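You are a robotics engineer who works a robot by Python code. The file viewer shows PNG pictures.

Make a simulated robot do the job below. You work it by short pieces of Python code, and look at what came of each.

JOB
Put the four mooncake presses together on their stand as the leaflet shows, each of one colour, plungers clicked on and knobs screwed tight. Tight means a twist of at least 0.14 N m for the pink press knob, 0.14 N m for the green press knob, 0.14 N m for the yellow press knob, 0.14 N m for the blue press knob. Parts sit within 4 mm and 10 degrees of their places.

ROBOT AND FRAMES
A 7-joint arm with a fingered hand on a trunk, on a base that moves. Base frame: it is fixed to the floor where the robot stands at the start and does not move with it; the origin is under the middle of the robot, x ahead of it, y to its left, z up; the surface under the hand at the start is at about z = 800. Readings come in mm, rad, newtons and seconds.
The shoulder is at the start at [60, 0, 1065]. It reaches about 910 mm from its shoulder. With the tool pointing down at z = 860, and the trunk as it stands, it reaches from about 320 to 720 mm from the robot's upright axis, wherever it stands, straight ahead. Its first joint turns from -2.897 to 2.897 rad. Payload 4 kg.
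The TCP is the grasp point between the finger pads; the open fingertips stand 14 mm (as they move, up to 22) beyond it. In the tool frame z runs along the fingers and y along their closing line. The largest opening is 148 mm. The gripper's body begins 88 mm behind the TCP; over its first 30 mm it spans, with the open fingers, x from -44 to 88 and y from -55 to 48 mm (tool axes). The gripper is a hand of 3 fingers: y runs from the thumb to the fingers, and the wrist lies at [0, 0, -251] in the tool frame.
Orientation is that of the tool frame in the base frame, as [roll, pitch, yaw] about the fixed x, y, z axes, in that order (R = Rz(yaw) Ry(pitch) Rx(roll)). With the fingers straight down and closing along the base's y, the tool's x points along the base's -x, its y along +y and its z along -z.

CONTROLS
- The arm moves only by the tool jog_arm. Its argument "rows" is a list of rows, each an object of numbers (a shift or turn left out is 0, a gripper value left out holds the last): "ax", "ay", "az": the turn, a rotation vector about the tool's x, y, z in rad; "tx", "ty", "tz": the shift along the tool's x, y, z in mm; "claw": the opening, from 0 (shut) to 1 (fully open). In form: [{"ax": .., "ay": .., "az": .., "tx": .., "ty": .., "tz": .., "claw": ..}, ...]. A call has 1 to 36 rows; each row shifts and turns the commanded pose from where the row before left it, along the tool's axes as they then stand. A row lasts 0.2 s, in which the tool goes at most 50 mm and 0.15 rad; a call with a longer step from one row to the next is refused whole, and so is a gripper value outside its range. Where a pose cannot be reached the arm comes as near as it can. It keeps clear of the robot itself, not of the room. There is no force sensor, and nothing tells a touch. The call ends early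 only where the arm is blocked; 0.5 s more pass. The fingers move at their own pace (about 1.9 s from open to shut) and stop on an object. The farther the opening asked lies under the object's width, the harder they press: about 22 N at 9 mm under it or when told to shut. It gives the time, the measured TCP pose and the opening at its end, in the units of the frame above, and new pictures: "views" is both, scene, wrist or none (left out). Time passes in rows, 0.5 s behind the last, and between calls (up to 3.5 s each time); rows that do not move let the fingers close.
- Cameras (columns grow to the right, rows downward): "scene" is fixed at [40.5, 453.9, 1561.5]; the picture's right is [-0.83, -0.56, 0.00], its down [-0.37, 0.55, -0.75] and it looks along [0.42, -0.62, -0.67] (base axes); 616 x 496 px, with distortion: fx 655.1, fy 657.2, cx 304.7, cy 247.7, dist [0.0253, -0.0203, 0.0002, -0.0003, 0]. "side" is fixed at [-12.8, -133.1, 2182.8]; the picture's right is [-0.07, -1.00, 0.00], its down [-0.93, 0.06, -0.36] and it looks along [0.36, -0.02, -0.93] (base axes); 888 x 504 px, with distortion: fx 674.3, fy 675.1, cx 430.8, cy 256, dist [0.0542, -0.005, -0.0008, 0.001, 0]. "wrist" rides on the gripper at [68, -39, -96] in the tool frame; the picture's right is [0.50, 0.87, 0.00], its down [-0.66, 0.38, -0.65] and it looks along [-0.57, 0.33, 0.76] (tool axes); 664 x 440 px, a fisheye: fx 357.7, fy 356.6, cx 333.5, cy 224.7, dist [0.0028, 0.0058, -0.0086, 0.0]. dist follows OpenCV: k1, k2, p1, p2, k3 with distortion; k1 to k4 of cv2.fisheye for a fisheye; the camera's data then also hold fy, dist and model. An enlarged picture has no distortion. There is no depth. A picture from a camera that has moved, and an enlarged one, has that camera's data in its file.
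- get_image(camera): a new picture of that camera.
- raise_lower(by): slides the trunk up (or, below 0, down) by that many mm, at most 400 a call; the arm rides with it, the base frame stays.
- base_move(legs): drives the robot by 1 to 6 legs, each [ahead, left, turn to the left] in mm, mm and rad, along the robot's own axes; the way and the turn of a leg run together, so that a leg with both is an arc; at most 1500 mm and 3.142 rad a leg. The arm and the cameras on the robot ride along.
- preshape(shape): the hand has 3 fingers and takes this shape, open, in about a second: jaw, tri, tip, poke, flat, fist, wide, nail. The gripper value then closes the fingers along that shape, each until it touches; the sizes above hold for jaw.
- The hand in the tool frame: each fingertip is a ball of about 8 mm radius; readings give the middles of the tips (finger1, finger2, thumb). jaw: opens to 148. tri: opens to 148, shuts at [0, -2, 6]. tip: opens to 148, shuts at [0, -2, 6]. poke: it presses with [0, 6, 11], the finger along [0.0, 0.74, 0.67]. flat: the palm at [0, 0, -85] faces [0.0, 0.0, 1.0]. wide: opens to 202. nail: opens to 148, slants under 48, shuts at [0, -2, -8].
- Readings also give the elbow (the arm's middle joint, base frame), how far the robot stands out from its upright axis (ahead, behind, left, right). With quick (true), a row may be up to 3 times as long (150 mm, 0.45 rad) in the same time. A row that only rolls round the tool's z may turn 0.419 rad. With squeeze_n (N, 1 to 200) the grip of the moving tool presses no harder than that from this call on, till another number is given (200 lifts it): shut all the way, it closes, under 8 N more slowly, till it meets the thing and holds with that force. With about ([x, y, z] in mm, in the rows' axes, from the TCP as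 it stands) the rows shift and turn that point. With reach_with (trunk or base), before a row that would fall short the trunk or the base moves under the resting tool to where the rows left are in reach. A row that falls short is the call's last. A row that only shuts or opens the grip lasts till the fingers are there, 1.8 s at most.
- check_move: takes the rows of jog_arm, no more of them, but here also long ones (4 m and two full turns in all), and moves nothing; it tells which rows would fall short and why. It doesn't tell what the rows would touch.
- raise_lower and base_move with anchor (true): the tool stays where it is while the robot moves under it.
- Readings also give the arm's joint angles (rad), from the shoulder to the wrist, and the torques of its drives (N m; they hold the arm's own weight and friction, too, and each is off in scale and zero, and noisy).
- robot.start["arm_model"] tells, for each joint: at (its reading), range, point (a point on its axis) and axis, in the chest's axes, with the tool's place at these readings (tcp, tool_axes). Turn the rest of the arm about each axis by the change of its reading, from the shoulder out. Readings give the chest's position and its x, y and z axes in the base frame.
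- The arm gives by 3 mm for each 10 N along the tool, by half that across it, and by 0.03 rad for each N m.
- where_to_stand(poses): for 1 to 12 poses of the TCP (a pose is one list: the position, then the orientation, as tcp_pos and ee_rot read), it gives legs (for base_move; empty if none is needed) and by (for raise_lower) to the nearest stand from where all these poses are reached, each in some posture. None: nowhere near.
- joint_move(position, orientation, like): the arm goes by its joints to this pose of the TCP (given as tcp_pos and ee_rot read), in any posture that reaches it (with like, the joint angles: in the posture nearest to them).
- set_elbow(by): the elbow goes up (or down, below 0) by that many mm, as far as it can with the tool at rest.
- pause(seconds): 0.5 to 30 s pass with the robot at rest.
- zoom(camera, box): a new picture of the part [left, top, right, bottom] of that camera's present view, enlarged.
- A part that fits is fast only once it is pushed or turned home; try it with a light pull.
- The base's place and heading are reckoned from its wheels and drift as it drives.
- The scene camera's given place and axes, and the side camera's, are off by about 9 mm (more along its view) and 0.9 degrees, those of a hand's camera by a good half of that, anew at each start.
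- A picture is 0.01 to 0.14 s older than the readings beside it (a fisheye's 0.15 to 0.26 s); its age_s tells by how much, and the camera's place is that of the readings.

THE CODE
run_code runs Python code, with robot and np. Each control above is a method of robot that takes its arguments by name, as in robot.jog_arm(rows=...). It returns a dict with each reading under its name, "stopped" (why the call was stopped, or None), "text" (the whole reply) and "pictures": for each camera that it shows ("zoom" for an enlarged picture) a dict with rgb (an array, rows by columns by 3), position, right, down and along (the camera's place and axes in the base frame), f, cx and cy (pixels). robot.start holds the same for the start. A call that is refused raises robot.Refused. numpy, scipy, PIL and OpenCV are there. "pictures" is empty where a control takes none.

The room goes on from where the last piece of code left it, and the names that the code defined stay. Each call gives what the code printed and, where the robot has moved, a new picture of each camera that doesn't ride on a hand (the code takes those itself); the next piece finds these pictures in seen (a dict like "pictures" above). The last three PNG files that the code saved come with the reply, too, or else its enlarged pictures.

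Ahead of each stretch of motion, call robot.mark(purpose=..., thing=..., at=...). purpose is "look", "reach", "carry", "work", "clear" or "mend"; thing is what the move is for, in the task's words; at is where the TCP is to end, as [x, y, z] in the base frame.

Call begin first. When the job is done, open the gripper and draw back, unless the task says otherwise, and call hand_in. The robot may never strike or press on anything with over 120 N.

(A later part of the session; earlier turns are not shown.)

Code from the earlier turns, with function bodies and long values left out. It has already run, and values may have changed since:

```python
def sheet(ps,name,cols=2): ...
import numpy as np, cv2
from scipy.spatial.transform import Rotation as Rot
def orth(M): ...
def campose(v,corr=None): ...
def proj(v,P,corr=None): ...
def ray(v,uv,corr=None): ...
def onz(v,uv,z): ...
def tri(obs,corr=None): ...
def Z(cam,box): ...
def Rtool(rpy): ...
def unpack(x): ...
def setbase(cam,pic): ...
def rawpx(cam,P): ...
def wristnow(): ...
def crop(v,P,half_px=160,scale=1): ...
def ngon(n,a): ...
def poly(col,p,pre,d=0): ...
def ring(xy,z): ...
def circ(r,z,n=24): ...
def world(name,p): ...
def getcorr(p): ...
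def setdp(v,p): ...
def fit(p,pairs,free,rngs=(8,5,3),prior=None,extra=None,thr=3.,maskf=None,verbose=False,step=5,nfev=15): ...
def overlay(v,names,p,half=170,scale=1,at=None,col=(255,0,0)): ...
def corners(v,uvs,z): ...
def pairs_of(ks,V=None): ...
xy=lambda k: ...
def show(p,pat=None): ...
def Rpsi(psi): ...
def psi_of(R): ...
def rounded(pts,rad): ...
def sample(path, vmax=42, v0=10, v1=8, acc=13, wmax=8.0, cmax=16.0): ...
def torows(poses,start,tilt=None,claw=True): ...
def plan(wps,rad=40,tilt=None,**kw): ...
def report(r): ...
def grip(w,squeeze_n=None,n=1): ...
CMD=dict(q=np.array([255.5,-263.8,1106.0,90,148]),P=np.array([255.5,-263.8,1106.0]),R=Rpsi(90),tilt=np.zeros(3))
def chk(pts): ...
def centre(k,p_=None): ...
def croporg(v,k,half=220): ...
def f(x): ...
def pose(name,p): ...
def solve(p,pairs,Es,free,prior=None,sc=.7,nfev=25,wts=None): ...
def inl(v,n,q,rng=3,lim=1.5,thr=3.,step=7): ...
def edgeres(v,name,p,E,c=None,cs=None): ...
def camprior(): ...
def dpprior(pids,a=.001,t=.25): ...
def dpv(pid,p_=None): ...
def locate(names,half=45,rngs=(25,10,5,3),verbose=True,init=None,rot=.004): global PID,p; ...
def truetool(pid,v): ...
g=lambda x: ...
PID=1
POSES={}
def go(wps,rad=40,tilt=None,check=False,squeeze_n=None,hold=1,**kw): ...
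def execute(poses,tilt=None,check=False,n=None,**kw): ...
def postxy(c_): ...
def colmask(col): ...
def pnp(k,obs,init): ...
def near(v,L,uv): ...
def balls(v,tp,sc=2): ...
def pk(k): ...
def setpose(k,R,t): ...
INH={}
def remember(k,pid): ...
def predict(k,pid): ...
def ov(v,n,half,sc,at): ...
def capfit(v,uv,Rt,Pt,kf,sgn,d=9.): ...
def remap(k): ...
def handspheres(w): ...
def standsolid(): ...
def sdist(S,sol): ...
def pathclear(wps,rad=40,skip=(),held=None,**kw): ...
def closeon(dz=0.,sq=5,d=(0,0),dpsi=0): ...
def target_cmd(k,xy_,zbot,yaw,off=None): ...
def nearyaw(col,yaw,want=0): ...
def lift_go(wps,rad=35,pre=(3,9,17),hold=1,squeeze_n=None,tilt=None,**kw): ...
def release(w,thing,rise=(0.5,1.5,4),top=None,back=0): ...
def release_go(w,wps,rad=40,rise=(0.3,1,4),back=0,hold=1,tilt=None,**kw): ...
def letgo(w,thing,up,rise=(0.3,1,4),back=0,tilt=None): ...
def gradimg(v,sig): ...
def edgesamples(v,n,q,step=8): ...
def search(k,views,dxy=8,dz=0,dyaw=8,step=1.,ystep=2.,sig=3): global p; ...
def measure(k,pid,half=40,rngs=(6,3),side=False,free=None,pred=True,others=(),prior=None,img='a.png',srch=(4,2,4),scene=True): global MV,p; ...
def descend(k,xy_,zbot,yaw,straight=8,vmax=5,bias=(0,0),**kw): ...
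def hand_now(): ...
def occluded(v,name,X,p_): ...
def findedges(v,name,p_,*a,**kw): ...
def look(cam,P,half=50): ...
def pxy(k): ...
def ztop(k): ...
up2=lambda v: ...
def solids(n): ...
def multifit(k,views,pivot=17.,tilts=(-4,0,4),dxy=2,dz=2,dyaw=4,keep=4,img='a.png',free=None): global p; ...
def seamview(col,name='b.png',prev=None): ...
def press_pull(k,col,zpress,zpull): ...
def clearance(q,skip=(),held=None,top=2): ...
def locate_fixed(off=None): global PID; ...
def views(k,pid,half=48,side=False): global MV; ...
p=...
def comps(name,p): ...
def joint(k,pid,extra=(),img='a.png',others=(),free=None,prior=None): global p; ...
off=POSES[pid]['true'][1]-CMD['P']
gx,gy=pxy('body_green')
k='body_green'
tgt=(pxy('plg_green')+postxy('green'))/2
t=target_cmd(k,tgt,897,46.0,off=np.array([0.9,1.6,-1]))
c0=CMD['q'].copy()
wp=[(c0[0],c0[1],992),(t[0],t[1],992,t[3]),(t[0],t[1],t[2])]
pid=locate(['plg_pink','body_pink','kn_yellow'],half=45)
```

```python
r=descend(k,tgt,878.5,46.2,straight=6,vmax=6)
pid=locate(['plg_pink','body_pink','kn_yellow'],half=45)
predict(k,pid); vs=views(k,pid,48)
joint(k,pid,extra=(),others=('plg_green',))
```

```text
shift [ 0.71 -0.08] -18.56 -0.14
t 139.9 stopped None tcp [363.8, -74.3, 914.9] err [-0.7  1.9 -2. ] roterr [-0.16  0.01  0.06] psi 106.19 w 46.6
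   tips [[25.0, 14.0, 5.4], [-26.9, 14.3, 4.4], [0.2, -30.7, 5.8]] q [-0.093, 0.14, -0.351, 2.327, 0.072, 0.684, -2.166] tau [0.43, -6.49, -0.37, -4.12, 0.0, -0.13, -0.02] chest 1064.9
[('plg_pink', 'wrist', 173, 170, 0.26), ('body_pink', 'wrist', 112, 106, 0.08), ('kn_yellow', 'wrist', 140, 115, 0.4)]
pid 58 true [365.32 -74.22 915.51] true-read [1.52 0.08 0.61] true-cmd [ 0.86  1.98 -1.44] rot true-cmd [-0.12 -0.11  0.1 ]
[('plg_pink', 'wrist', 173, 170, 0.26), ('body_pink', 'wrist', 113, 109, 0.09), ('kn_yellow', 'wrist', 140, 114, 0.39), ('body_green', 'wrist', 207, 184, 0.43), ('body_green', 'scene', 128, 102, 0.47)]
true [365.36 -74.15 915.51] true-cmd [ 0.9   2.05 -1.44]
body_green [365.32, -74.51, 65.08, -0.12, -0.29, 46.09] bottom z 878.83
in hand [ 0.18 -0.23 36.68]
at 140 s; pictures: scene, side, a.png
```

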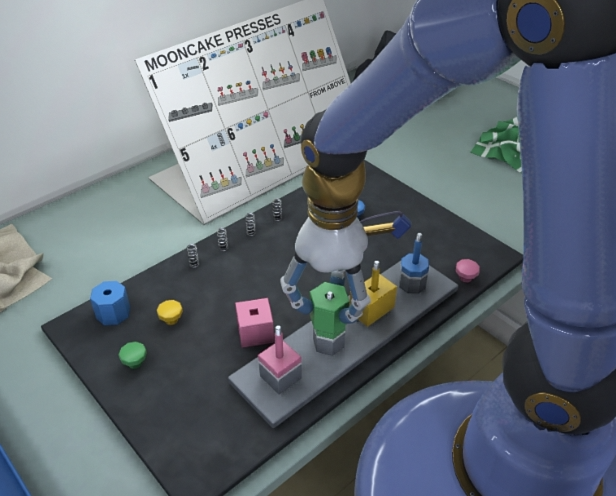

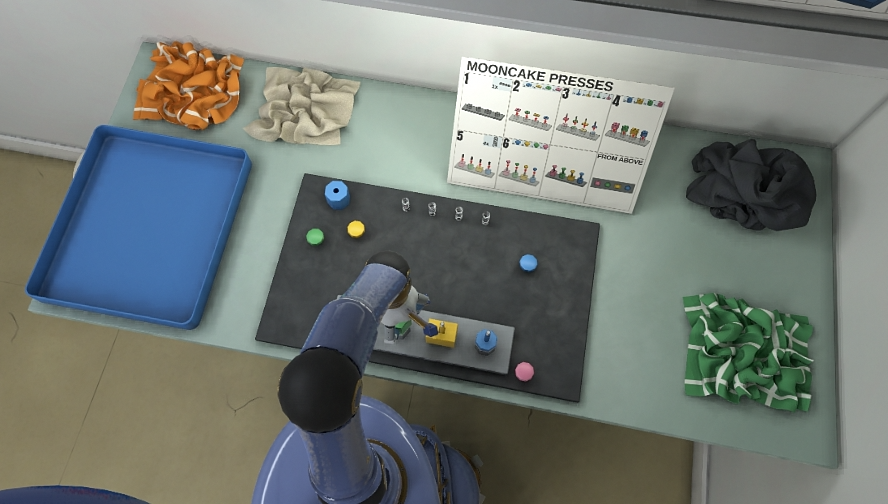

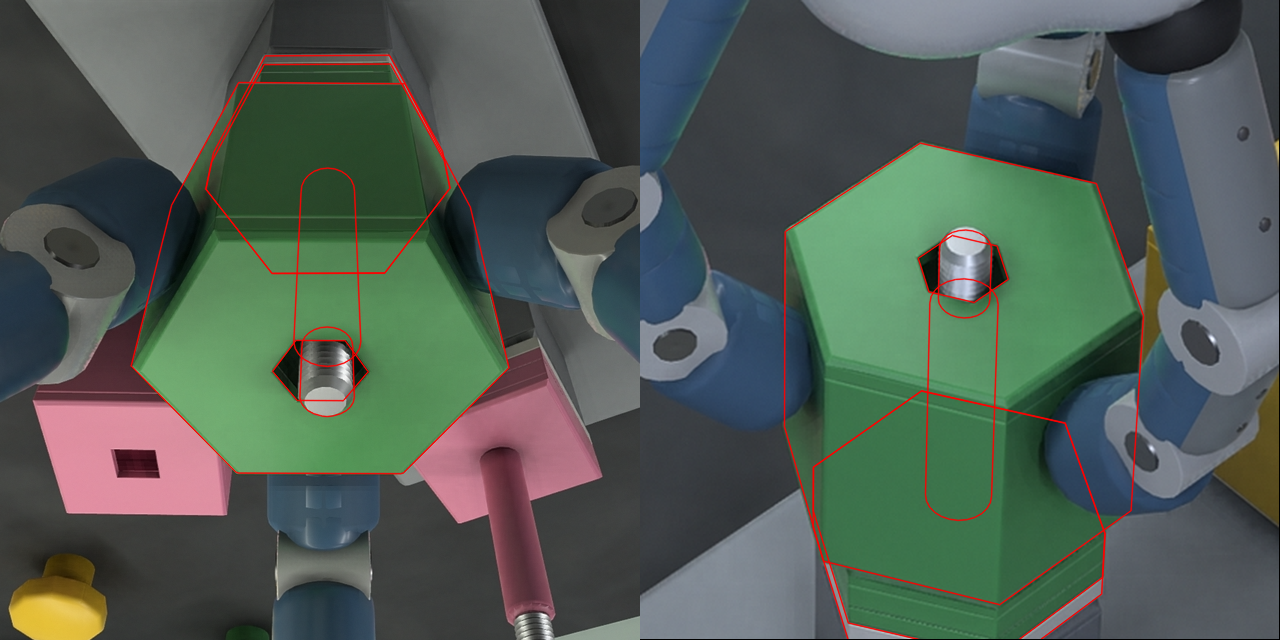

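```python
c0=CMD['q'].copy(); d=(tgt-pxy(k))*0.85
dz=832.6-(p['zmat']+p[k+'.dz'])
ps=[c0+[d[0],d[1],-1,0,0],c0+[d[0],d[1],-3,0,0]]+[c0+[d[0],d[1],z,0,0] for z in (-6,-10,-15,-21,-27,-33,-38,-42,dz+1.5,dz,dz)]
r=execute(ps)
pid=locate(['plg_pink','body_pink','kn_yellow'],half=45)
predict(k,pid); vs=views(k,pid,48)
joint(k,pid,extra=(),others=('plg_green',))
```

```text
t 142.8 stopped None tcp [363.7, -74.2, 870.1] err [ 0.2  1.2 -0.6] roterr [-0.16  0.01  0.06] psi 106.19 w 46.7
   tips [[25.0, 14.0, 5.4], [-27.0, 15.1, 5.1], [0.2, -30.7, 5.8]] q [-0.049, 0.26, -0.312, 2.37, 0.154, 0.527, -2.243] tau [1.05, -7.85, -0.87, -2.99, -0.03, -0.15, -0.1] chest 1064.9
[('plg_pink', 'wrist', 232, 223, 0.29), ('body_pink', 'wrist', 120, 119, 0.11), ('kn_yellow', 'wrist', 128, 82, 0.67)]
pid 59 true [364.71 -73.37 869.68] true-read [ 1.01  0.83 -0.42] true-cmd [ 1.19  2.08 -1.04] rot true-cmd [-0.18 -0.11  0.17]
[('plg_pink', 'wrist', 231, 222, 0.28), ('body_pink', 'wrist', 121, 120, 0.15), ('kn_yellow', 'wrist', 124, 81, 0.62), ('body_green', 'wrist', 193, 156, 0.27), ('body_green', 'scene', 106, 21, 1.93)]
true [364.68 -73.37 869.64] true-cmd [ 1.16  2.08 -1.08]
body_green [364.47, -73.82, 19.33, -0.1, -0.23, 46.64] bottom z 833.08
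in hand [ 0.37 -0.26 36.56]
at 143 s; pictures: scene, side, a.png
```

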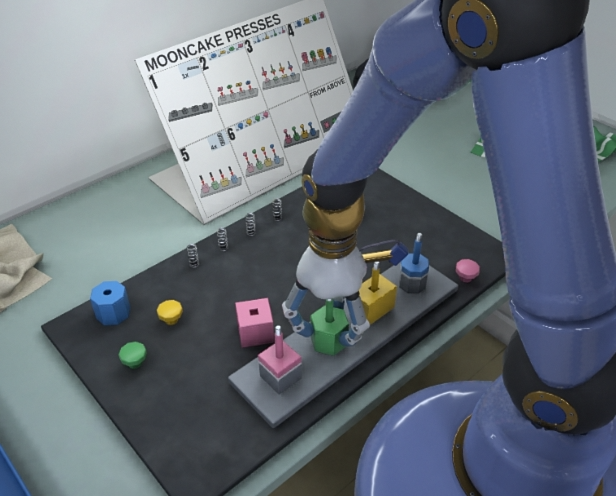

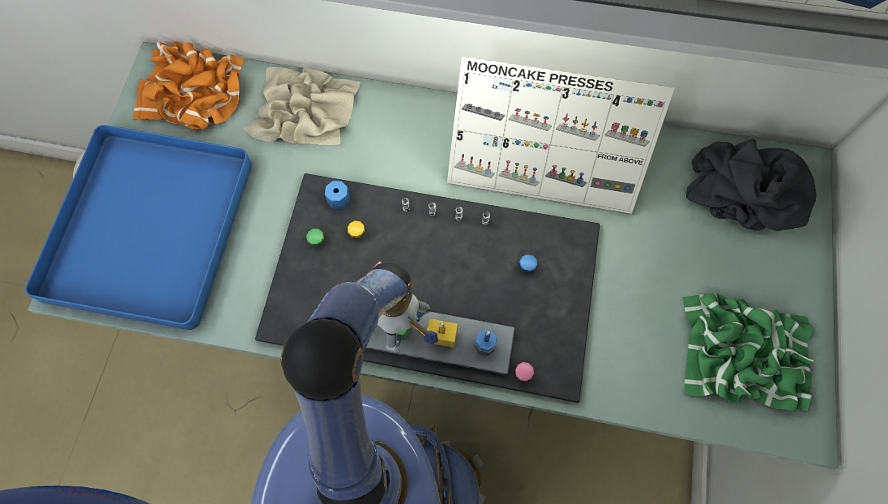

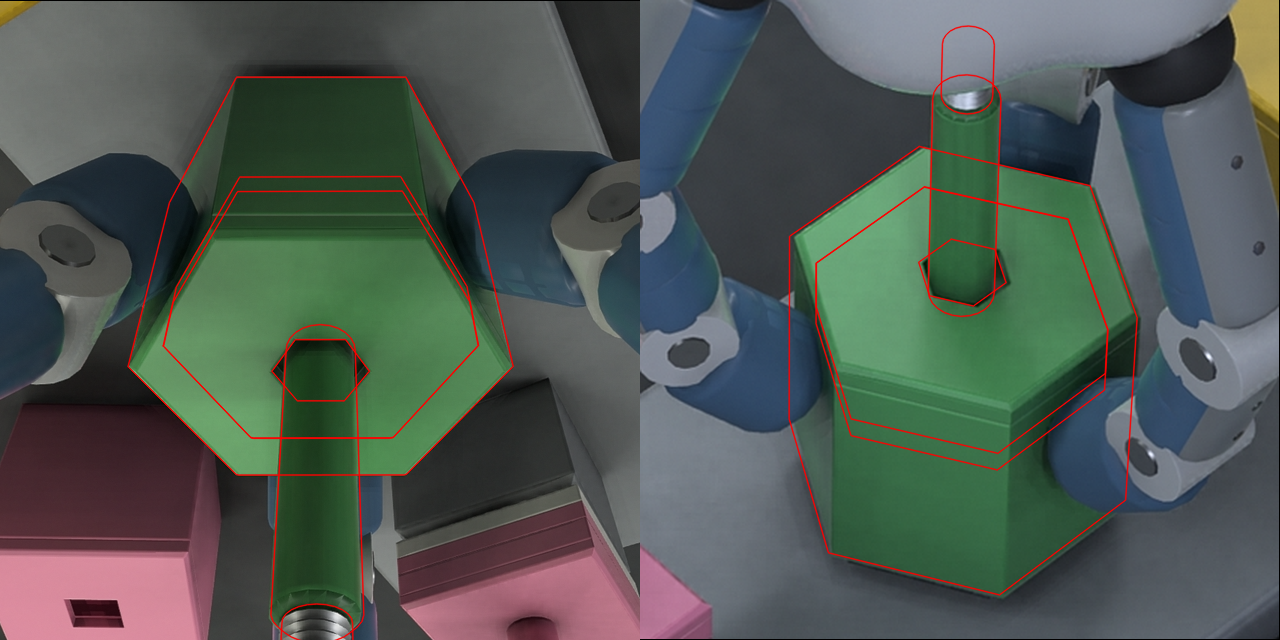

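```python
for s,x in zip(pk('body_green'),(364.3,-73.7,18.9,0,0,46.4)): p[s]=x
gx,gy=pxy('body_pink'); c0=CMD['q'].copy(); OFF=np.array([1.,2.,-1.])
print([clearance([gx,gy,z,75.5,w],top=2) for z in (851,870) for w in (66,68)])
wp=[(c0[0],c0[1],962,None,60),(gx-OFF[0],gy-OFF[1],962,75.5,68),(gx-OFF[0],gy-OFF[1],896)]
CMD['q'][4]=58; print(pathclear(wp,25,skip=('body_green',))); CMD['q']=c0.copy()
```

```text
[[(3.0, 'body_pink'), (11.9, 'stand')], [(3.8, 'body_pink'), (11.6, 'stand')], [(4.9, 'body_pink'), (18.3, 'plg_pink')], [(5.7, 'body_pink'), (17.8, 'plg_pink')]]
[(7.2, 'body_yellow', [365.0, -73.0, 870.0]), (8.5, 'plg_green', [365.0, -73.0, 870.0]), (10.6, 'post_green', [365.0, -73.0, 870.0]), (22.1, 'plg_yellow', [365.0, -73.0, 887.0])]
at 143 s; pictures: none, as the robot has not moved
```

```python
r=letgo(58,'green press body',935)
robot.mark(purpose='reach',thing='pink press body',at=[gx,gy,851])
r=go(wp,rad=25,v0=20)
pid=locate(['body_pink','kn_yellow','plg_pink','body_green'],half=45)
k='body_green'
vs=[look('scene',centre(k),60),look('side',centre(k),60)]
q=fit(p,[(v,k) for v in vs],pk(k),rngs=(8,5,3),verbose=True)
print([round(float(q[x]),2) for x in pk(k)],'bottom',q['zmat']+q[k+'.dz'])
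sheet([overlay(vs[0],[k,'plg_green'],q,300),overlay(vs[1],[k,'plg_green'],q,300),wristnow(),overlay(POSES[pid]['prs'][0][0],['body_pink'],p,300)],'a.png',2)
```

```text
t 145.5 stopped None tcp [364.0, -72.9, 933.7] err [ 0.5  2.5 -1.3] roterr [-0.24 -0.13  0.06] psi 106.19 w 59.0
   tips [[31.8, 18.9, 5.9], [-31.6, 18.0, 5.8], [0.5, -37.2, 5.6]] q [-0.089, 0.091, -0.337, 2.309, 0.04, 0.745, -2.129] tau [0.67, -6.22, -0.1, -4.21, 0.04, -0.07, -0.12] chest 1064.9
t 147.5 stopped None tcp [472.5, -41.8, 895.2] err [ 1.7 -0.5 -0.8] roterr [ 0.24 -0.12  0.03] psi 75.53 w 67.7
   tips [[36.8, 20.8, 5.3], [-35.7, 21.2, 4.4], [0.5, -41.3, 4.7]] q [-0.178, 0.431, -0.337, 1.984, 0.208, 0.757, -1.6] tau [0.73, -10.88, -1.52, -3.74, -0.05, -0.18, -0.12] chest 1065.0
[('body_pink', 'wrist', 346, 334, 0.15), ('kn_yellow', 'wrist', 71, 58, 0.57), ('plg_pink', 'wrist', 276, 264, 0.31)]
pid 60 true [472.83 -40.95 894.94] true-read [ 0.33  0.85 -0.26] true-cmd [ 2.05  0.37 -1.06] rot true-cmd [ 0.31  0.15 -0.02]
[('body_green', 'scene', 163, 116, 0.56), ('body_green', 'side', 100, 100, 0.2)]
[364.06, -73.64, 19.05, 0.08, 0.17, 46.06] bottom 832.8014293357054
at 148 s; pictures: scene, side, a.png
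```

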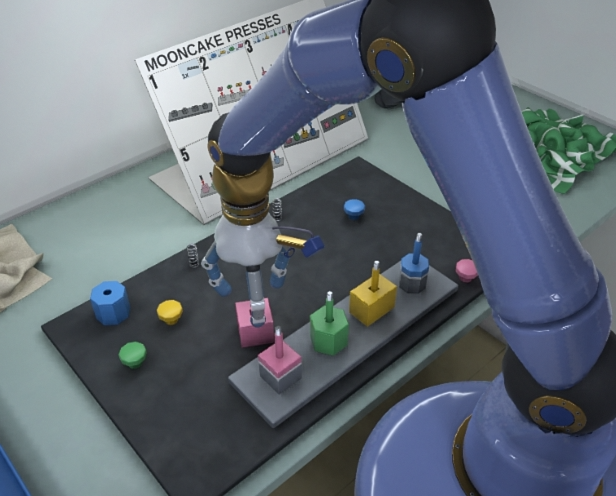

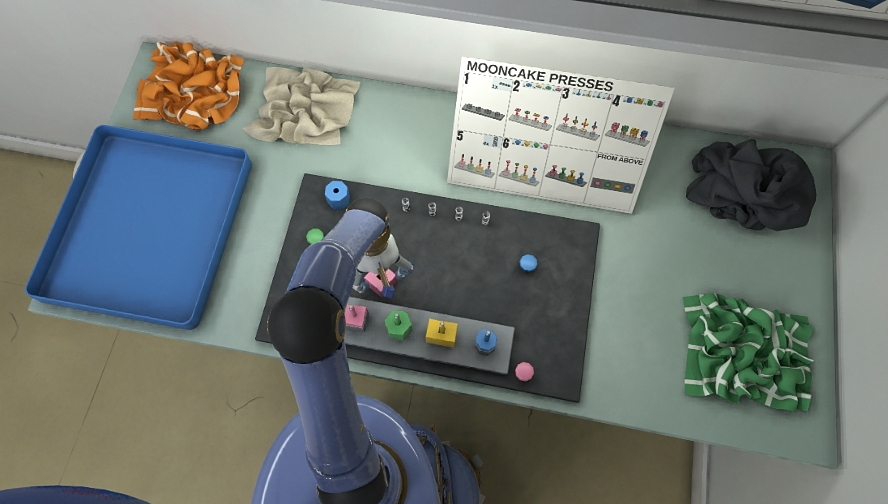

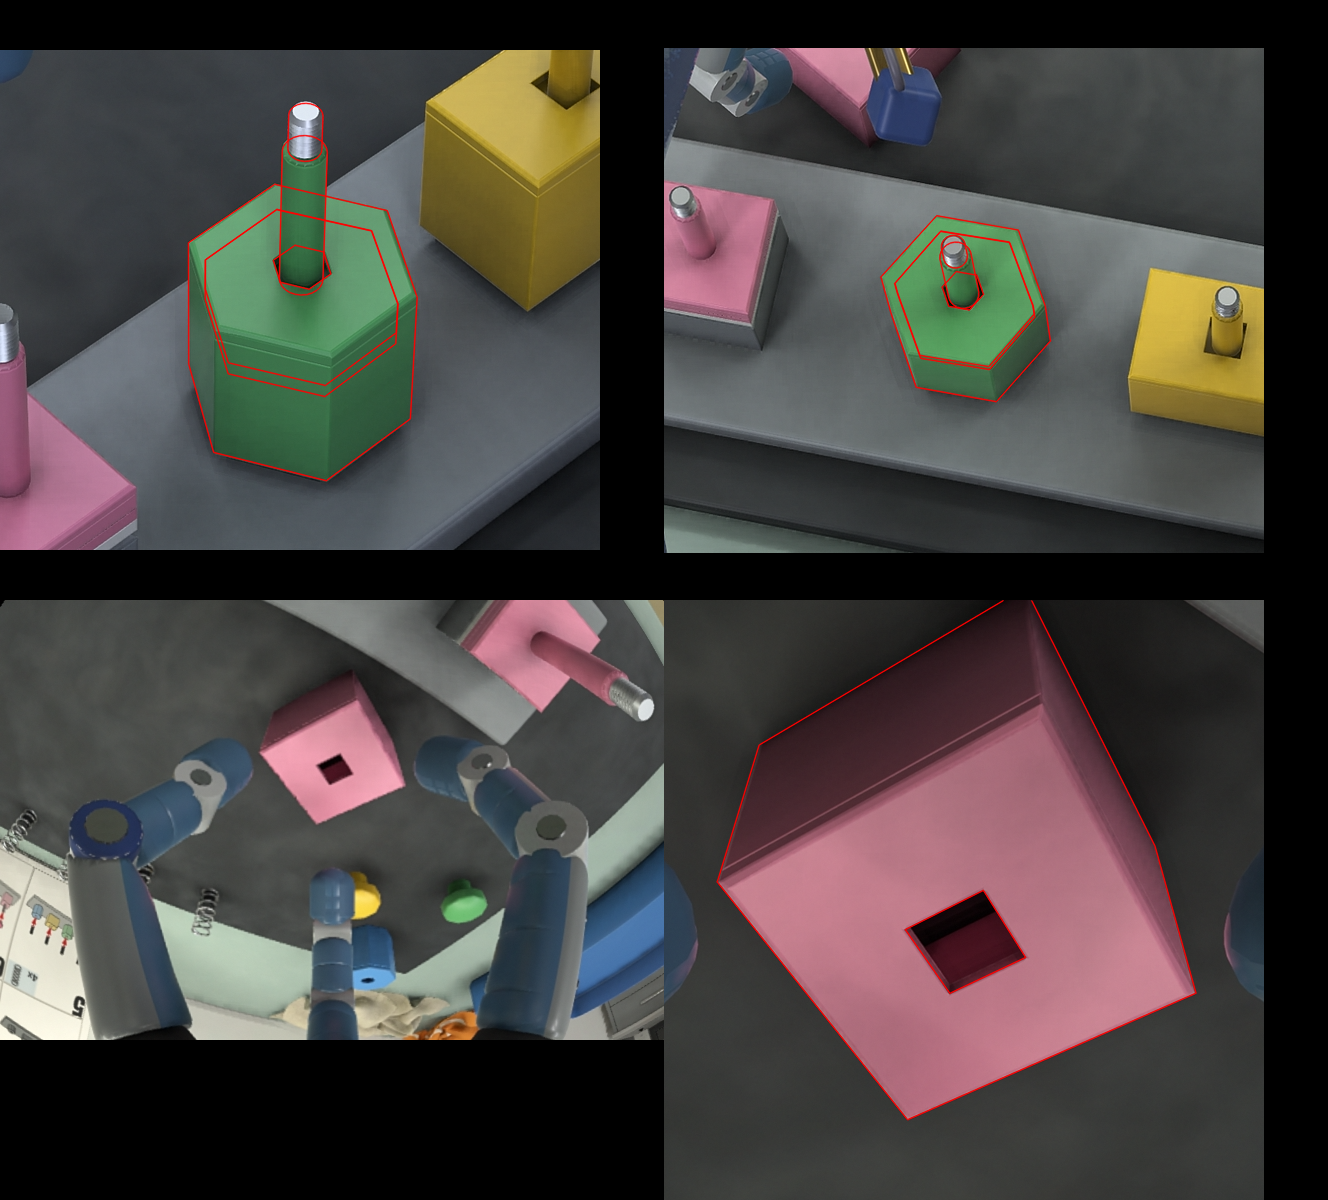

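```python
for s,x in zip(pk('body_green'),(364.15,-73.65,18.95,0,0,46.1)): p[s]=x
off=POSES[pid]['true'][1]-CMD['P']; off[1]+=0.4
gx,gy=pxy('body_pink')+1.0*np.array([np.cos(np.radians(135.5)),np.sin(np.radians(135.5))])
r=go([(gx-off[0],gy-off[1],880),(gx-off[0],gy-off[1],852)],rad=5,v0=8,v1=4,hold=0)
r=closeon(0,8)
pid=locate(['plg_pink','kn_green','kn_yellow'],half=45)
k='body_pink'
measure(k,pid,half=52,pred=False,srch=(2,1,2))
remember(k,pid)
```

```text
t 148.7 stopped None tcp [469.8, -39.3, 851.5] err [ 0.8  0.1 -0.5] roterr [ 0.24 -0.12  0.14] psi 75.64 w 67.7
   tips [[36.8, 20.8, 5.3], [-35.7, 21.2, 4.4], [0.5, -41.3, 4.7]] q [-0.147, 0.515, -0.295, 2.018, 0.248, 0.642, -1.632] tau [0.58, -11.52, -1.72, -3.25, -0.01, -0.18, -0.09] chest 1065.0
t 150.0 stopped None tcp [469.7, -39.2, 851.7] err [ 0.7  0.2 -0.3] roterr [ 0.24 -0.12  0.14] psi 75.64 w 53.4
   tips [[24.0, 12.6, 5.6], [-31.7, 18.9, 6.6], [0.1, -37.1, 6.0]] q [-0.147, 0.515, -0.295, 2.019, 0.248, 0.642, -1.632] tau [0.85, -10.88, -1.74, -3.7, -0.06, -0.16, -0.07] chest 1065.0
[('kn_green', 'wrist', 78, 64, 0.35), ('kn_yellow', 'wrist', 59, 39, 0.45)]
pid 61 true [472.21 -39.07 851.3 ] true-read [ 2.51  0.13 -0.4 ] true-cmd [ 3.2   0.32 -0.7 ] rot true-cmd [0.42 0.24 0.32]
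search 21.1 [ 0.8 -1.3  0.4] 0.0
[('body_pink', 'wrist', 219, 128, 0.5), ('body_pink', 'scene', 148, 132, 0.31)]
body_pink [471.99, -40.32, 0.56, -0.16, 0.23, 45.67] bottom z 814.31
in hand [-0.31 -1.49 36.98]
at 150 s; pictures: scene, side, a.png
```

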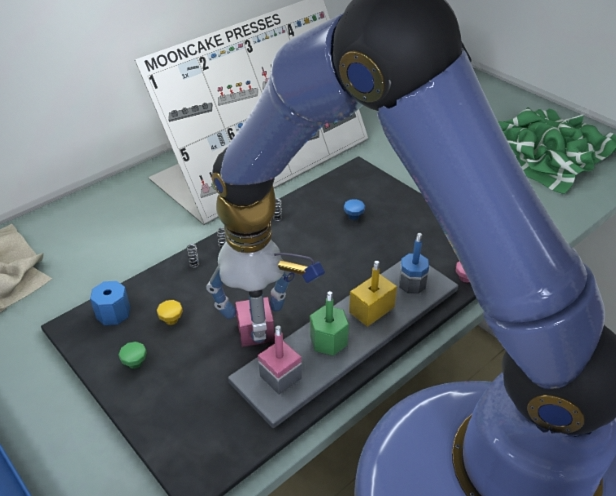

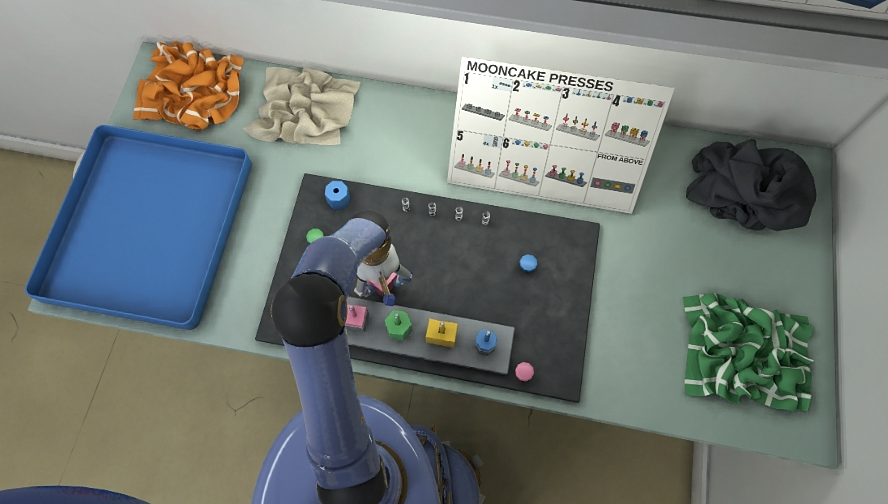

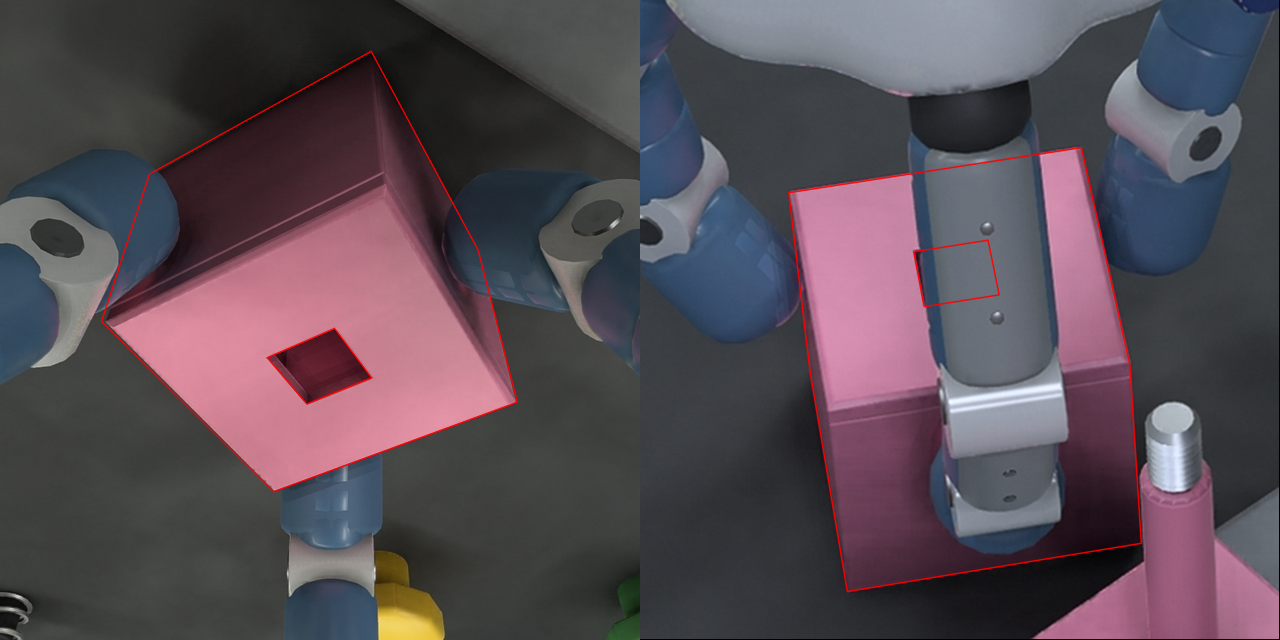

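```python
joint(k,pid,img=None)
tgt=(pxy('plg_pink')+postxy('pink'))/2
t=target_cmd(k,tgt,897,75.8,off=np.array([0.6,2.4,-1.2])); print(t)
c0=CMD['q'].copy()
robot.mark(purpose='carry',thing='pink press body',at=[t[0],t[1],870])
wp=[(c0[0],c0[1],992),(t[0],t[1],992,t[3]),(t[0],t[1],t[2])]
r=lift_go(wp,rad=22,v1=4)
print(wristnow()['rgb'].shape)
sheet([wristnow()],'w.png',1)
```

```text
[('kn_green', 'wrist', 67, 54, 0.27), ('kn_yellow', 'wrist', 55, 43, 0.51), ('body_pink', 'wrist', 234, 201, 0.18), ('body_pink', 'scene', 136, 129, 0.15)]
true [471.34 -39.32 852.41] true-cmd [2.33 0.06 0.41]
body_pink [471.76, -40.09, 0.81, 0.11, 0.42, 45.72] bottom z 814.56
in hand [-0.91 -0.76 37.84]
[385.04034424  12.02514046 936.04263092 105.8123096 ]
t 153.1 stopped None tcp [384.8, 13.6, 935.0] err [-0.2  1.6 -1. ] roterr [-0.19  0.13 -0.08] psi 105.73 w 49.5
   tips [[21.1, 12.0, 5.3], [-30.0, 16.7, 5.7], [-0.3, -34.7, 5.6]] q [-0.307, 0.126, -0.281, 2.26, 0.047, 0.764, -1.852] tau [0.92, -6.77, -0.34, -3.87, 0.05, -0.16, -0.11] chest 1065.0
(440, 664, 3)
at 153 s; pictures: scene, side, w.png
```

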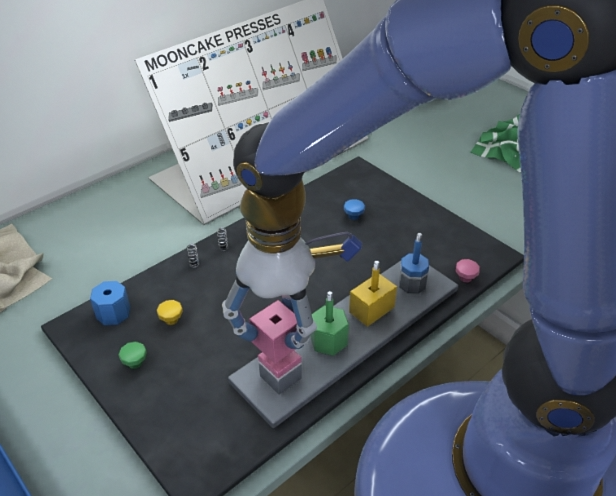

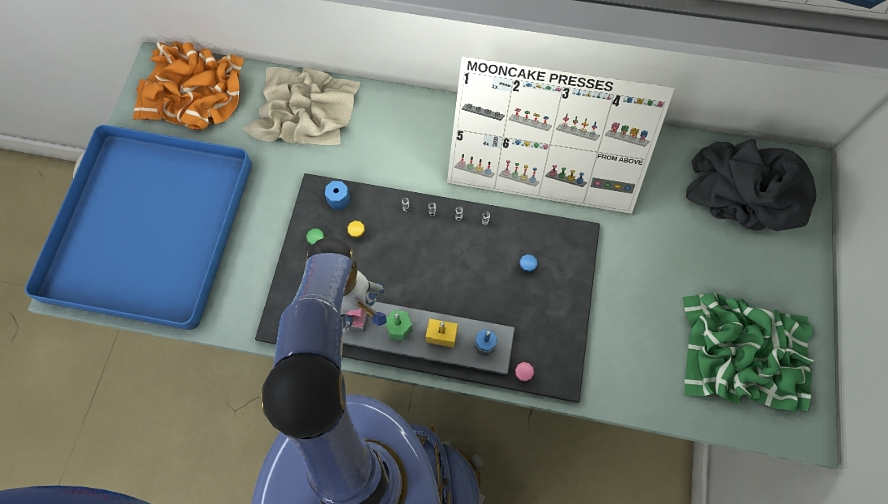

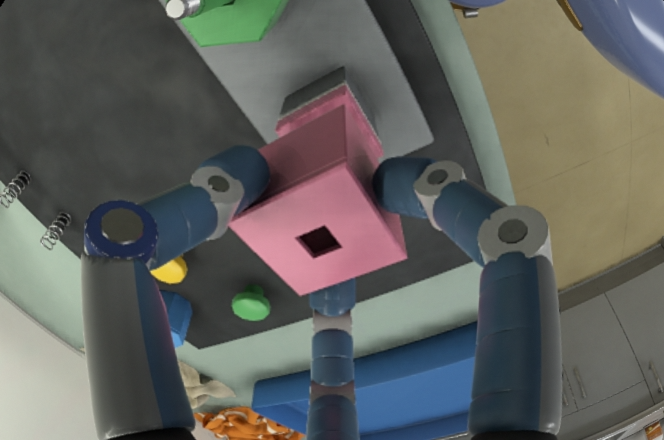

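```python
OFF=np.array([0.6,2.3,-1.2])
pid=locate(['kn_green','body_green','post_pink'],half=45)
measure(k,pid,half=52,srch=(3,2,2),img=None)
joint(k,pid,extra=('plg_pink',),others=('plg_pink','post_pink'))
print(tgt)
```

```text
[('kn_green', 'wrist', 147, 103, 0.6), ('post_pink', 'wrist', 206, 179, 0.36)]
pid 62 true [386.08  12.25 931.87] true-read [ 1.28 -1.35 -3.13] true-cmd [ 1.04  0.23 -4.17] rot true-cmd [ 1.55 -0.17 -0.25]
search 15.4 [ 2.6 -0.9  1.5] 0.0
[('body_pink', 'wrist', 209, 205, 0.19), ('body_pink', 'scene', 67, 48, 0.47)]
body_pink [389.92, 11.92, 80.91, 1.52, 0.93, 75.73] bottom z 894.66
[('kn_green', 'wrist', 144, 99, 0.58), ('post_pink', 'wrist', 207, 174, 0.39), ('body_pink', 'wrist', 219, 217, 0.19), ('body_pink', 'scene', 80, 51, 0.52), ('plg_pink', 'wrist', 138, 70, 0.98)]
true [386.14  12.21 931.76] true-cmd [ 1.1   0.19 -4.28]
body_pink [389.94, 11.88, 80.83, 1.56, 0.95, 75.73] bottom z 894.58
in hand [-3.18 -2.3  37.16]
[386.71942639  13.94372217]
at 153 s; pictures: a.png
```

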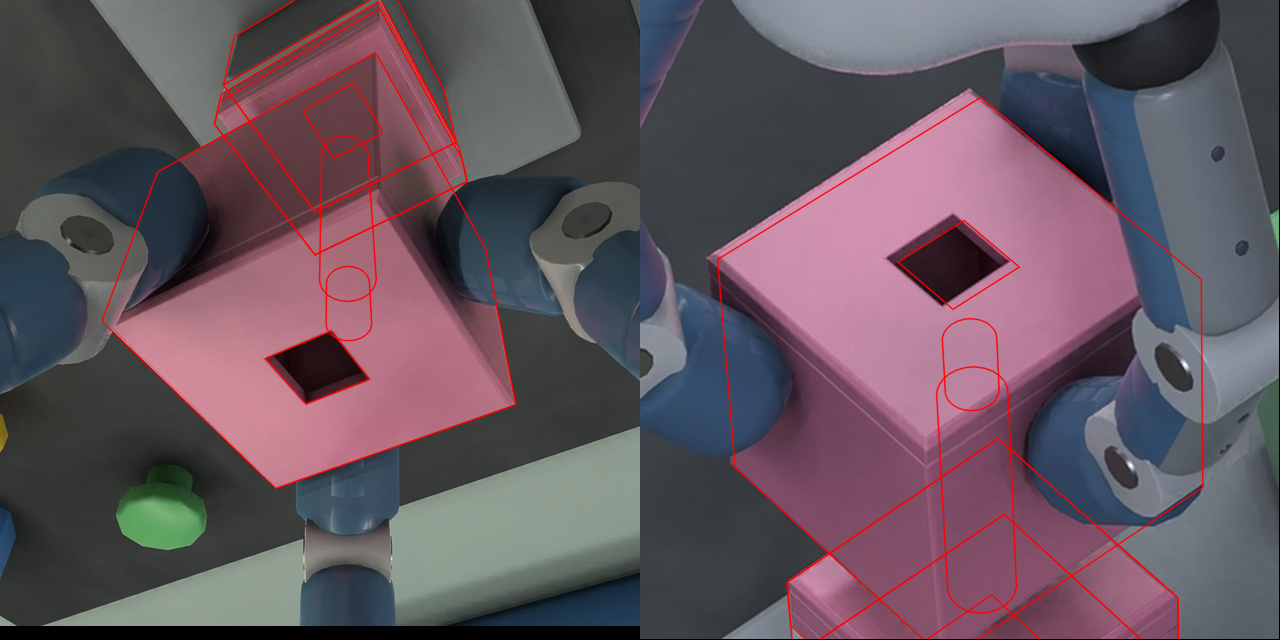

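```python
pid=locate_fixed(np.array([0.6,2.3,-1.2]))
predict(k,pid); vs=views(k,pid,52,side=True); MV=MV[:2]
p=fit(p,[(MV[0],k)],pk(k),rngs=(12,6,3),verbose=True)
print([round(float(p[x]),2) for x in pk(k)])
vk=look('wrist',centre('kn_green'),45); vk['pid']=pid
vp=look('wrist',centre('post_pink'),45); vp['pid']=pid
POSES[pid]['prs']=[(vk,'kn_green')]
pr={'dp%d_%d'%(pid,i):((0. if i<3 else p['dp%d_%d'%(pid,i)]),.002 if i<3 else 1.5) for i in range(6)}
p=fit(p,[(vk,'kn_green'),(MV[0],k),(MV[1],k)],list(pr)+pk(k),rngs=(14,9,5,3),prior=pr,thr=2,verbose=True)
POSES[pid]['true']=truetool(pid,MV[0]); R_,P_=POSES[pid]['true']; print(P_.round(2),(P_-CMD['P']).round(2),np.degrees(Rot.from_matrix(R_@CMD['R'].T).as_rotvec()).round(2))
print([round(float(p[x]),2) for x in pk(k)],p['zmat']+p[k+'.dz']); remember(k,pid)
sheet([overlay(MV[0],[k,'plg_pink','post_pink'],p,320),overlay(MV[1],[k,'plg_pink'],p,213,1.5),overlay(vp,['plg_pink','post_pink'],p,320),overlay(vk,['kn_green'],p,320)],'a.png',2)
```

```text
[('body_pink', 'wrist', 211, 210, 0.16)]
[389.2, 12.67, 83.78, -0.3, 1.11, 75.63]
[('kn_green', 'wrist', 147, 113, 0.47), ('body_pink', 'wrist', 216, 211, 0.17), ('body_pink', 'scene', 163, 130, 0.34)]
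[386.08  14.74 935.38] [ 1.04  2.71 -0.67] [-0.04 -0.01 -0.21]
[389.72, 13.29, 84.3, 0.02, 1.14, 75.8] 898.052816583541
in hand [-3.11 -2.35 37.33]
at 153 s; pictures: a.png
```

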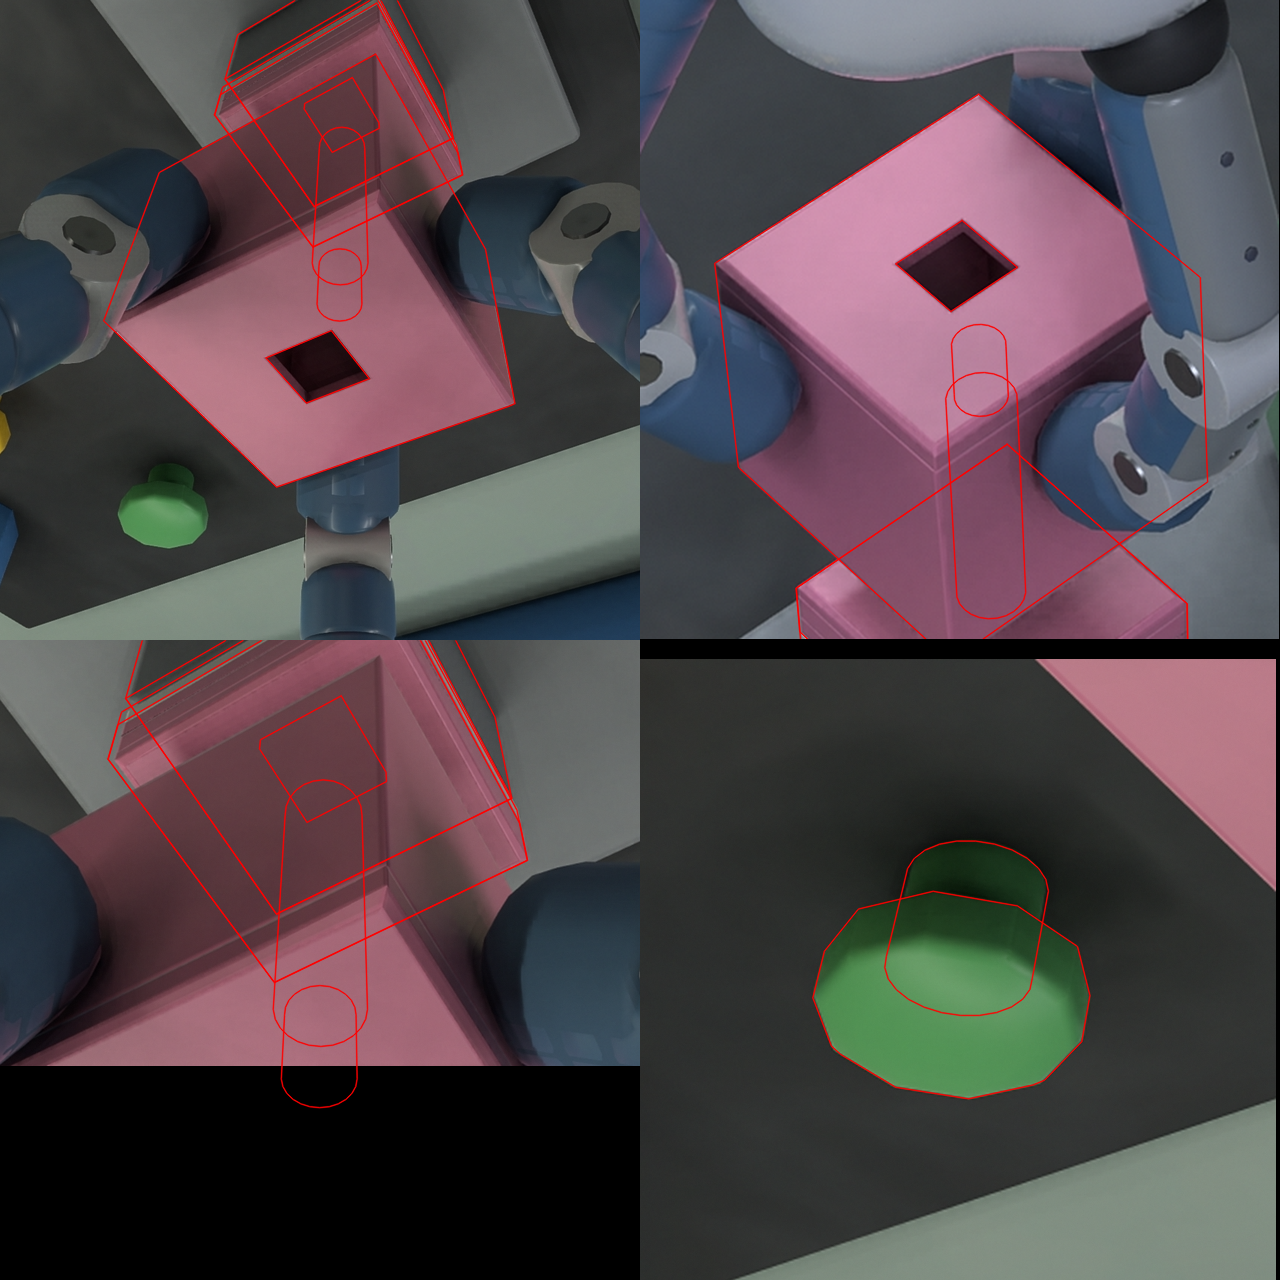

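```python
rows,end=torows([CMD['q']],(CMD['P'],CMD['R']),[np.array([0,-1.1,0])])
print(np.degrees(Rot.from_matrix(end[1]@CMD['R'].T).as_rotvec()))
rows,end=torows([CMD['q']],(CMD['P'],CMD['R']),[np.radians([0,-1.1,0])])
print(np.degrees(Rot.from_matrix(end[1]@CMD['R'].T).as_rotvec()))
```

```text
[ 2.86688113e-17 -6.30253575e+01  1.16873130e-15]
[-7.58573079e-18 -1.10000000e+00  9.59378221e-16]
at 153 s; pictures: none, as the robot has not moved
```

```python
def aim(k,xy_,zbot,yaw,level=True):
    """commanded pose and tilt that bring the held part there, upright"""
    Rt,Pt=POSES[PID]['true']; Rk,tk=pose(k,p)
    D=Rot.from_euler('z',yaw,degrees=True).as_matrix()@Rk.T
    rv=Rot.from_matrix(D).as_rotvec()
    if not level: rv[:2]=0; D=Rot.from_rotvec(rv).as_matrix()
    Pn=np.r_[xy_,zbot]-D@(tk-Pt); q=CMD['q'].copy(); q[:3]+=Pn-Pt; q[3]+=np.degrees(rv[2])
    return q,CMD['tilt']+np.r_[rv[:2],0]
q1,tl=aim(k,tgt,878.5,75.8); c0=CMD['q'].copy(); print(q1-c0,np.degrees(tl))
ps=[c0+(q1-c0)*np.array([a,a,b,a,0]) for a,b in ((.5,.03),(1,.12),(1,.3),(1,.55),(1,.8),(1,.95),(1,1),(1,1))]
r=execute(ps,tilt=tl,n=2)
def meas2(k,land,half=52,off=None,rot=.002,pos=1.5,others=(),img='a.png',rngs=(14,9,5,3),side=False,pred=True,free=None):
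    global p,MV
    off=(POSES[PID]['true'][1]-POSES[PID]['cmd'][1]) if off is None else np.array(off)
    pid=locate_fixed(off)
    if pred: predict(k,pid)
    views(k,pid,half,side=side); prs=[]
    for n in land:
        v=look('wrist',centre(n),45)
        if v is not None: v['pid']=pid; prs.append((v,n))
    POSES[pid]['prs']=prs
    p=fit(p,[(MV[0],k)],free or pk(k),rngs=(12,6,3))
    pr={'dp%d_%d'%(pid,i):((0. if i<3 else p['dp%d_%d'%(pid,i)]),rot if i<3 else pos) for i in range(6)}
    p=fit(p,prs+[(v,k) for v in MV],list(pr)+(free or pk(k)),rngs=rngs,prior=pr,thr=2,verbose=True)
    POSES[pid]['true']=truetool(pid,MV[0]); R_,P_=POSES[pid]['true']; print('true',P_.round(2),'true-cmd',(P_-CMD['P']).round(2),np.degrees(Rot.from_matrix(R_@CMD['R'].T).as_rotvec()).round(2))
    print(k,[round(float(p[x]),2) for x in pk(k)],'bottom',round(p['zmat']+p[k+'.dz'],2)); remember(k,pid)
    if img: sheet([overlay(v,[k,*others],p,320) if v['cam']=='wrist' else overlay(v,[k,*others],p,213,1.5) for v in MV],img,len(MV))
    return pid
pid=meas2(k,['kn_green'],others=('plg_pink',)); print(tgt)
```

```text
[-3.73940896e+00  6.66799756e-01 -1.96330567e+01  9.41066628e-05
  0.00000000e+00] [-0.01612151 -1.14136826  0.        ]
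t 154.8 stopped None tcp [381.2, 13.0, 915.3] err [-0.1  0.3 -1.1] roterr [ 0.03  0.13 -0.02] psi 105.79 w 49.8
   tips [[21.1, 12.0, 5.3], [-30.0, 16.7, 5.7], [-0.3, -34.7, 5.6]] q [-0.3, 0.147, -0.274, 2.313, 0.065, 0.67, -1.868] tau [0.77, -7.32, -0.38, -3.79, -0.03, -0.16, -0.09] chest 1065.0
[('kn_green', 'wrist', 147, 112, 0.45), ('body_pink', 'wrist', 195, 159, 0.41), ('body_pink', 'scene', 124, 78, 0.59)]
true [382.02  16.23 914.68] true-cmd [ 0.72  3.54 -1.73] [ 0.13 -0.04 -0.39]
body_pink [385.76, 13.34, 64.79, -0.75, -0.11, 75.75] bottom 878.54
in hand [-2.11 -3.65 36.2 ]
[386.71942639  13.94372217]
at 155 s; pictures: scene, side, a.png
```

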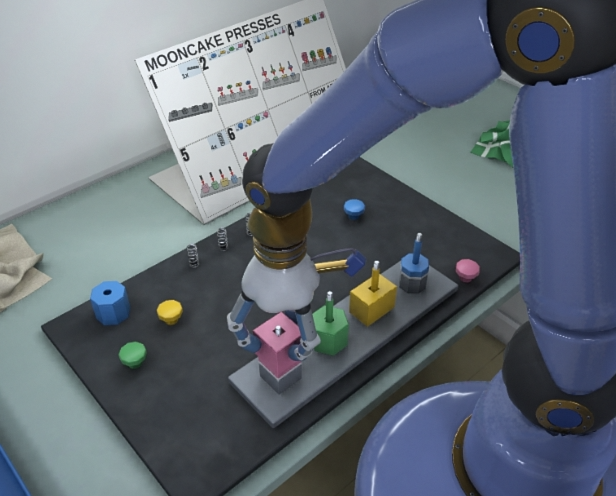

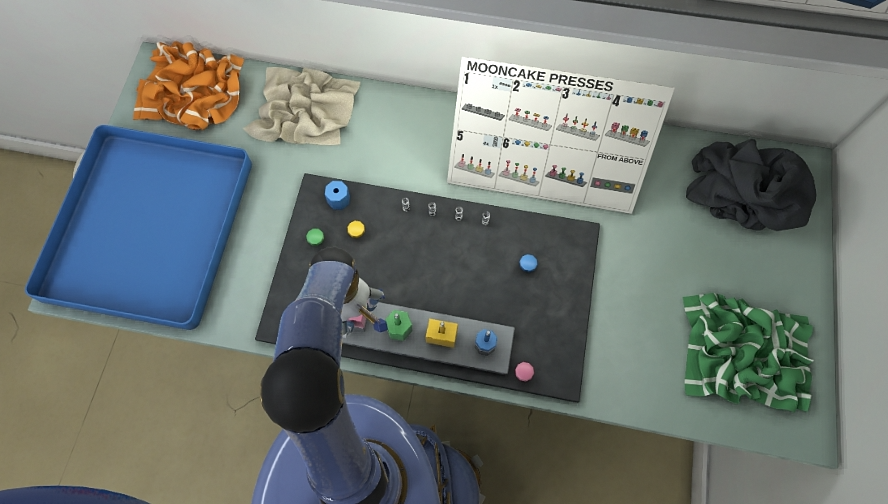

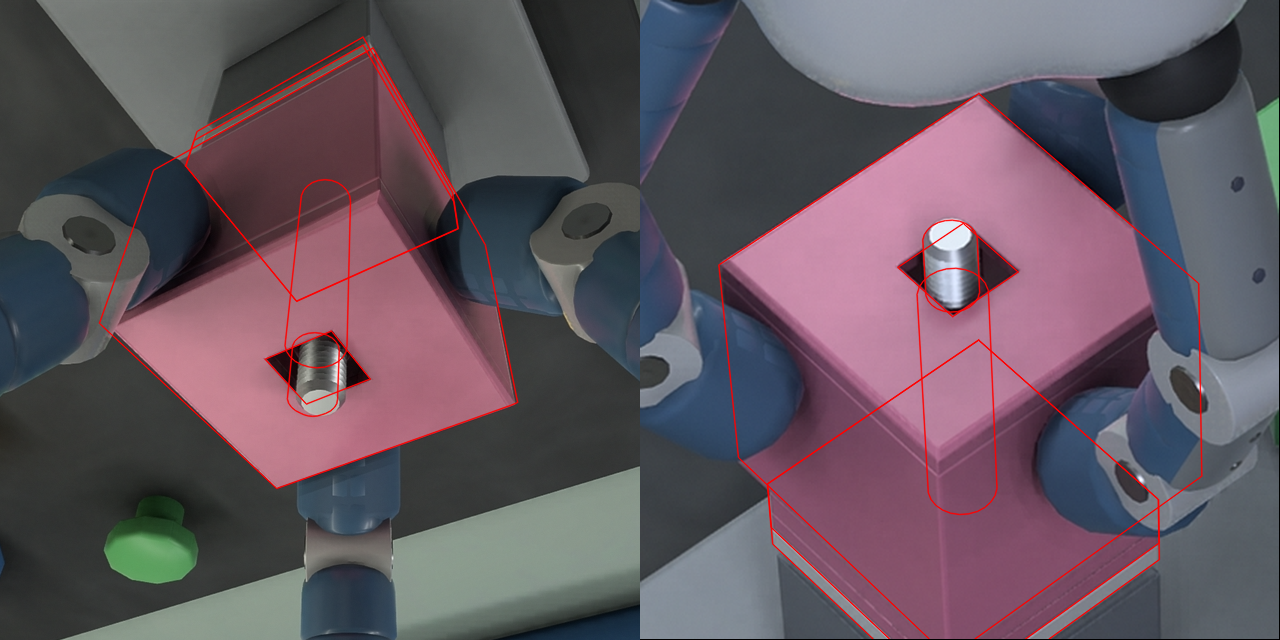

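```python
INH[k]=(INH[k][0],np.array([-3.11,-2.35,37.33]))
pid=locate_fixed(np.array([0.9,1.6,-1.0]))
predict(k,pid); p[k+'.rx']=0; p[k+'.ry']=0
views(k,pid,52)
vk=look('wrist',centre('kn_green'),45); vk['pid']=pid
p=fit(p,[(MV[0],k)],pk(k),rngs=(12,6,3),verbose=True); print([round(float(p[x]),2) for x in pk(k)])
pr={'dp%d_%d'%(pid,i):((0. if i<3 else p['dp%d_%d'%(pid,i)]),.002 if i<3 else 1.5) for i in range(6)}
p=fit(p,[(vk,'kn_green'),(MV[0],k),(MV[1],k),(MV[0],'plg_pink'),(MV[0],'post_pink')],list(pr)+pk(k),rngs=(7,5,3),prior=pr,thr=2,verbose=True)
POSES[pid]['true']=truetool(pid,MV[0]); R_,P_=POSES[pid]['true']; print(P_.round(2),(P_-CMD['P']).round(2),np.degrees(Rot.from_matrix(R_@CMD['R'].T).as_rotvec()).round(2))
print([round(float(p[x]),2) for x in pk(k)],p['zmat']+p[k+'.dz']); remember(k,pid)
sheet([overlay(MV[0],[k,'plg_pink','post_pink'],p,320,1.4),overlay(MV[1],[k,'plg_pink'],p,213,2.1)],'a.png',2)
```

```text
[('body_pink', 'wrist', 197, 150, 0.27)]
[385.9, 11.28, 65.56, -1.0, -0.16, 75.83]
[('kn_green', 'wrist', 144, 106, 0.42), ('body_pink', 'wrist', 206, 157, 0.44), ('body_pink', 'scene', 90, 63, 0.54), ('plg_pink', 'wrist', 87, 75, 0.34), ('post_pink', 'wrist', 142, 101, 0.52)]
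[381.42  14.89 915.13] [ 0.12  2.2  -1.28] [ 0.03 -0.11 -0.13]
[385.31, 11.95, 65.18, -1.02, -0.32, 75.7] 878.9263916146137
in hand [-2.18 -3.68 36.28]
at 155 s; pictures: a.png
```

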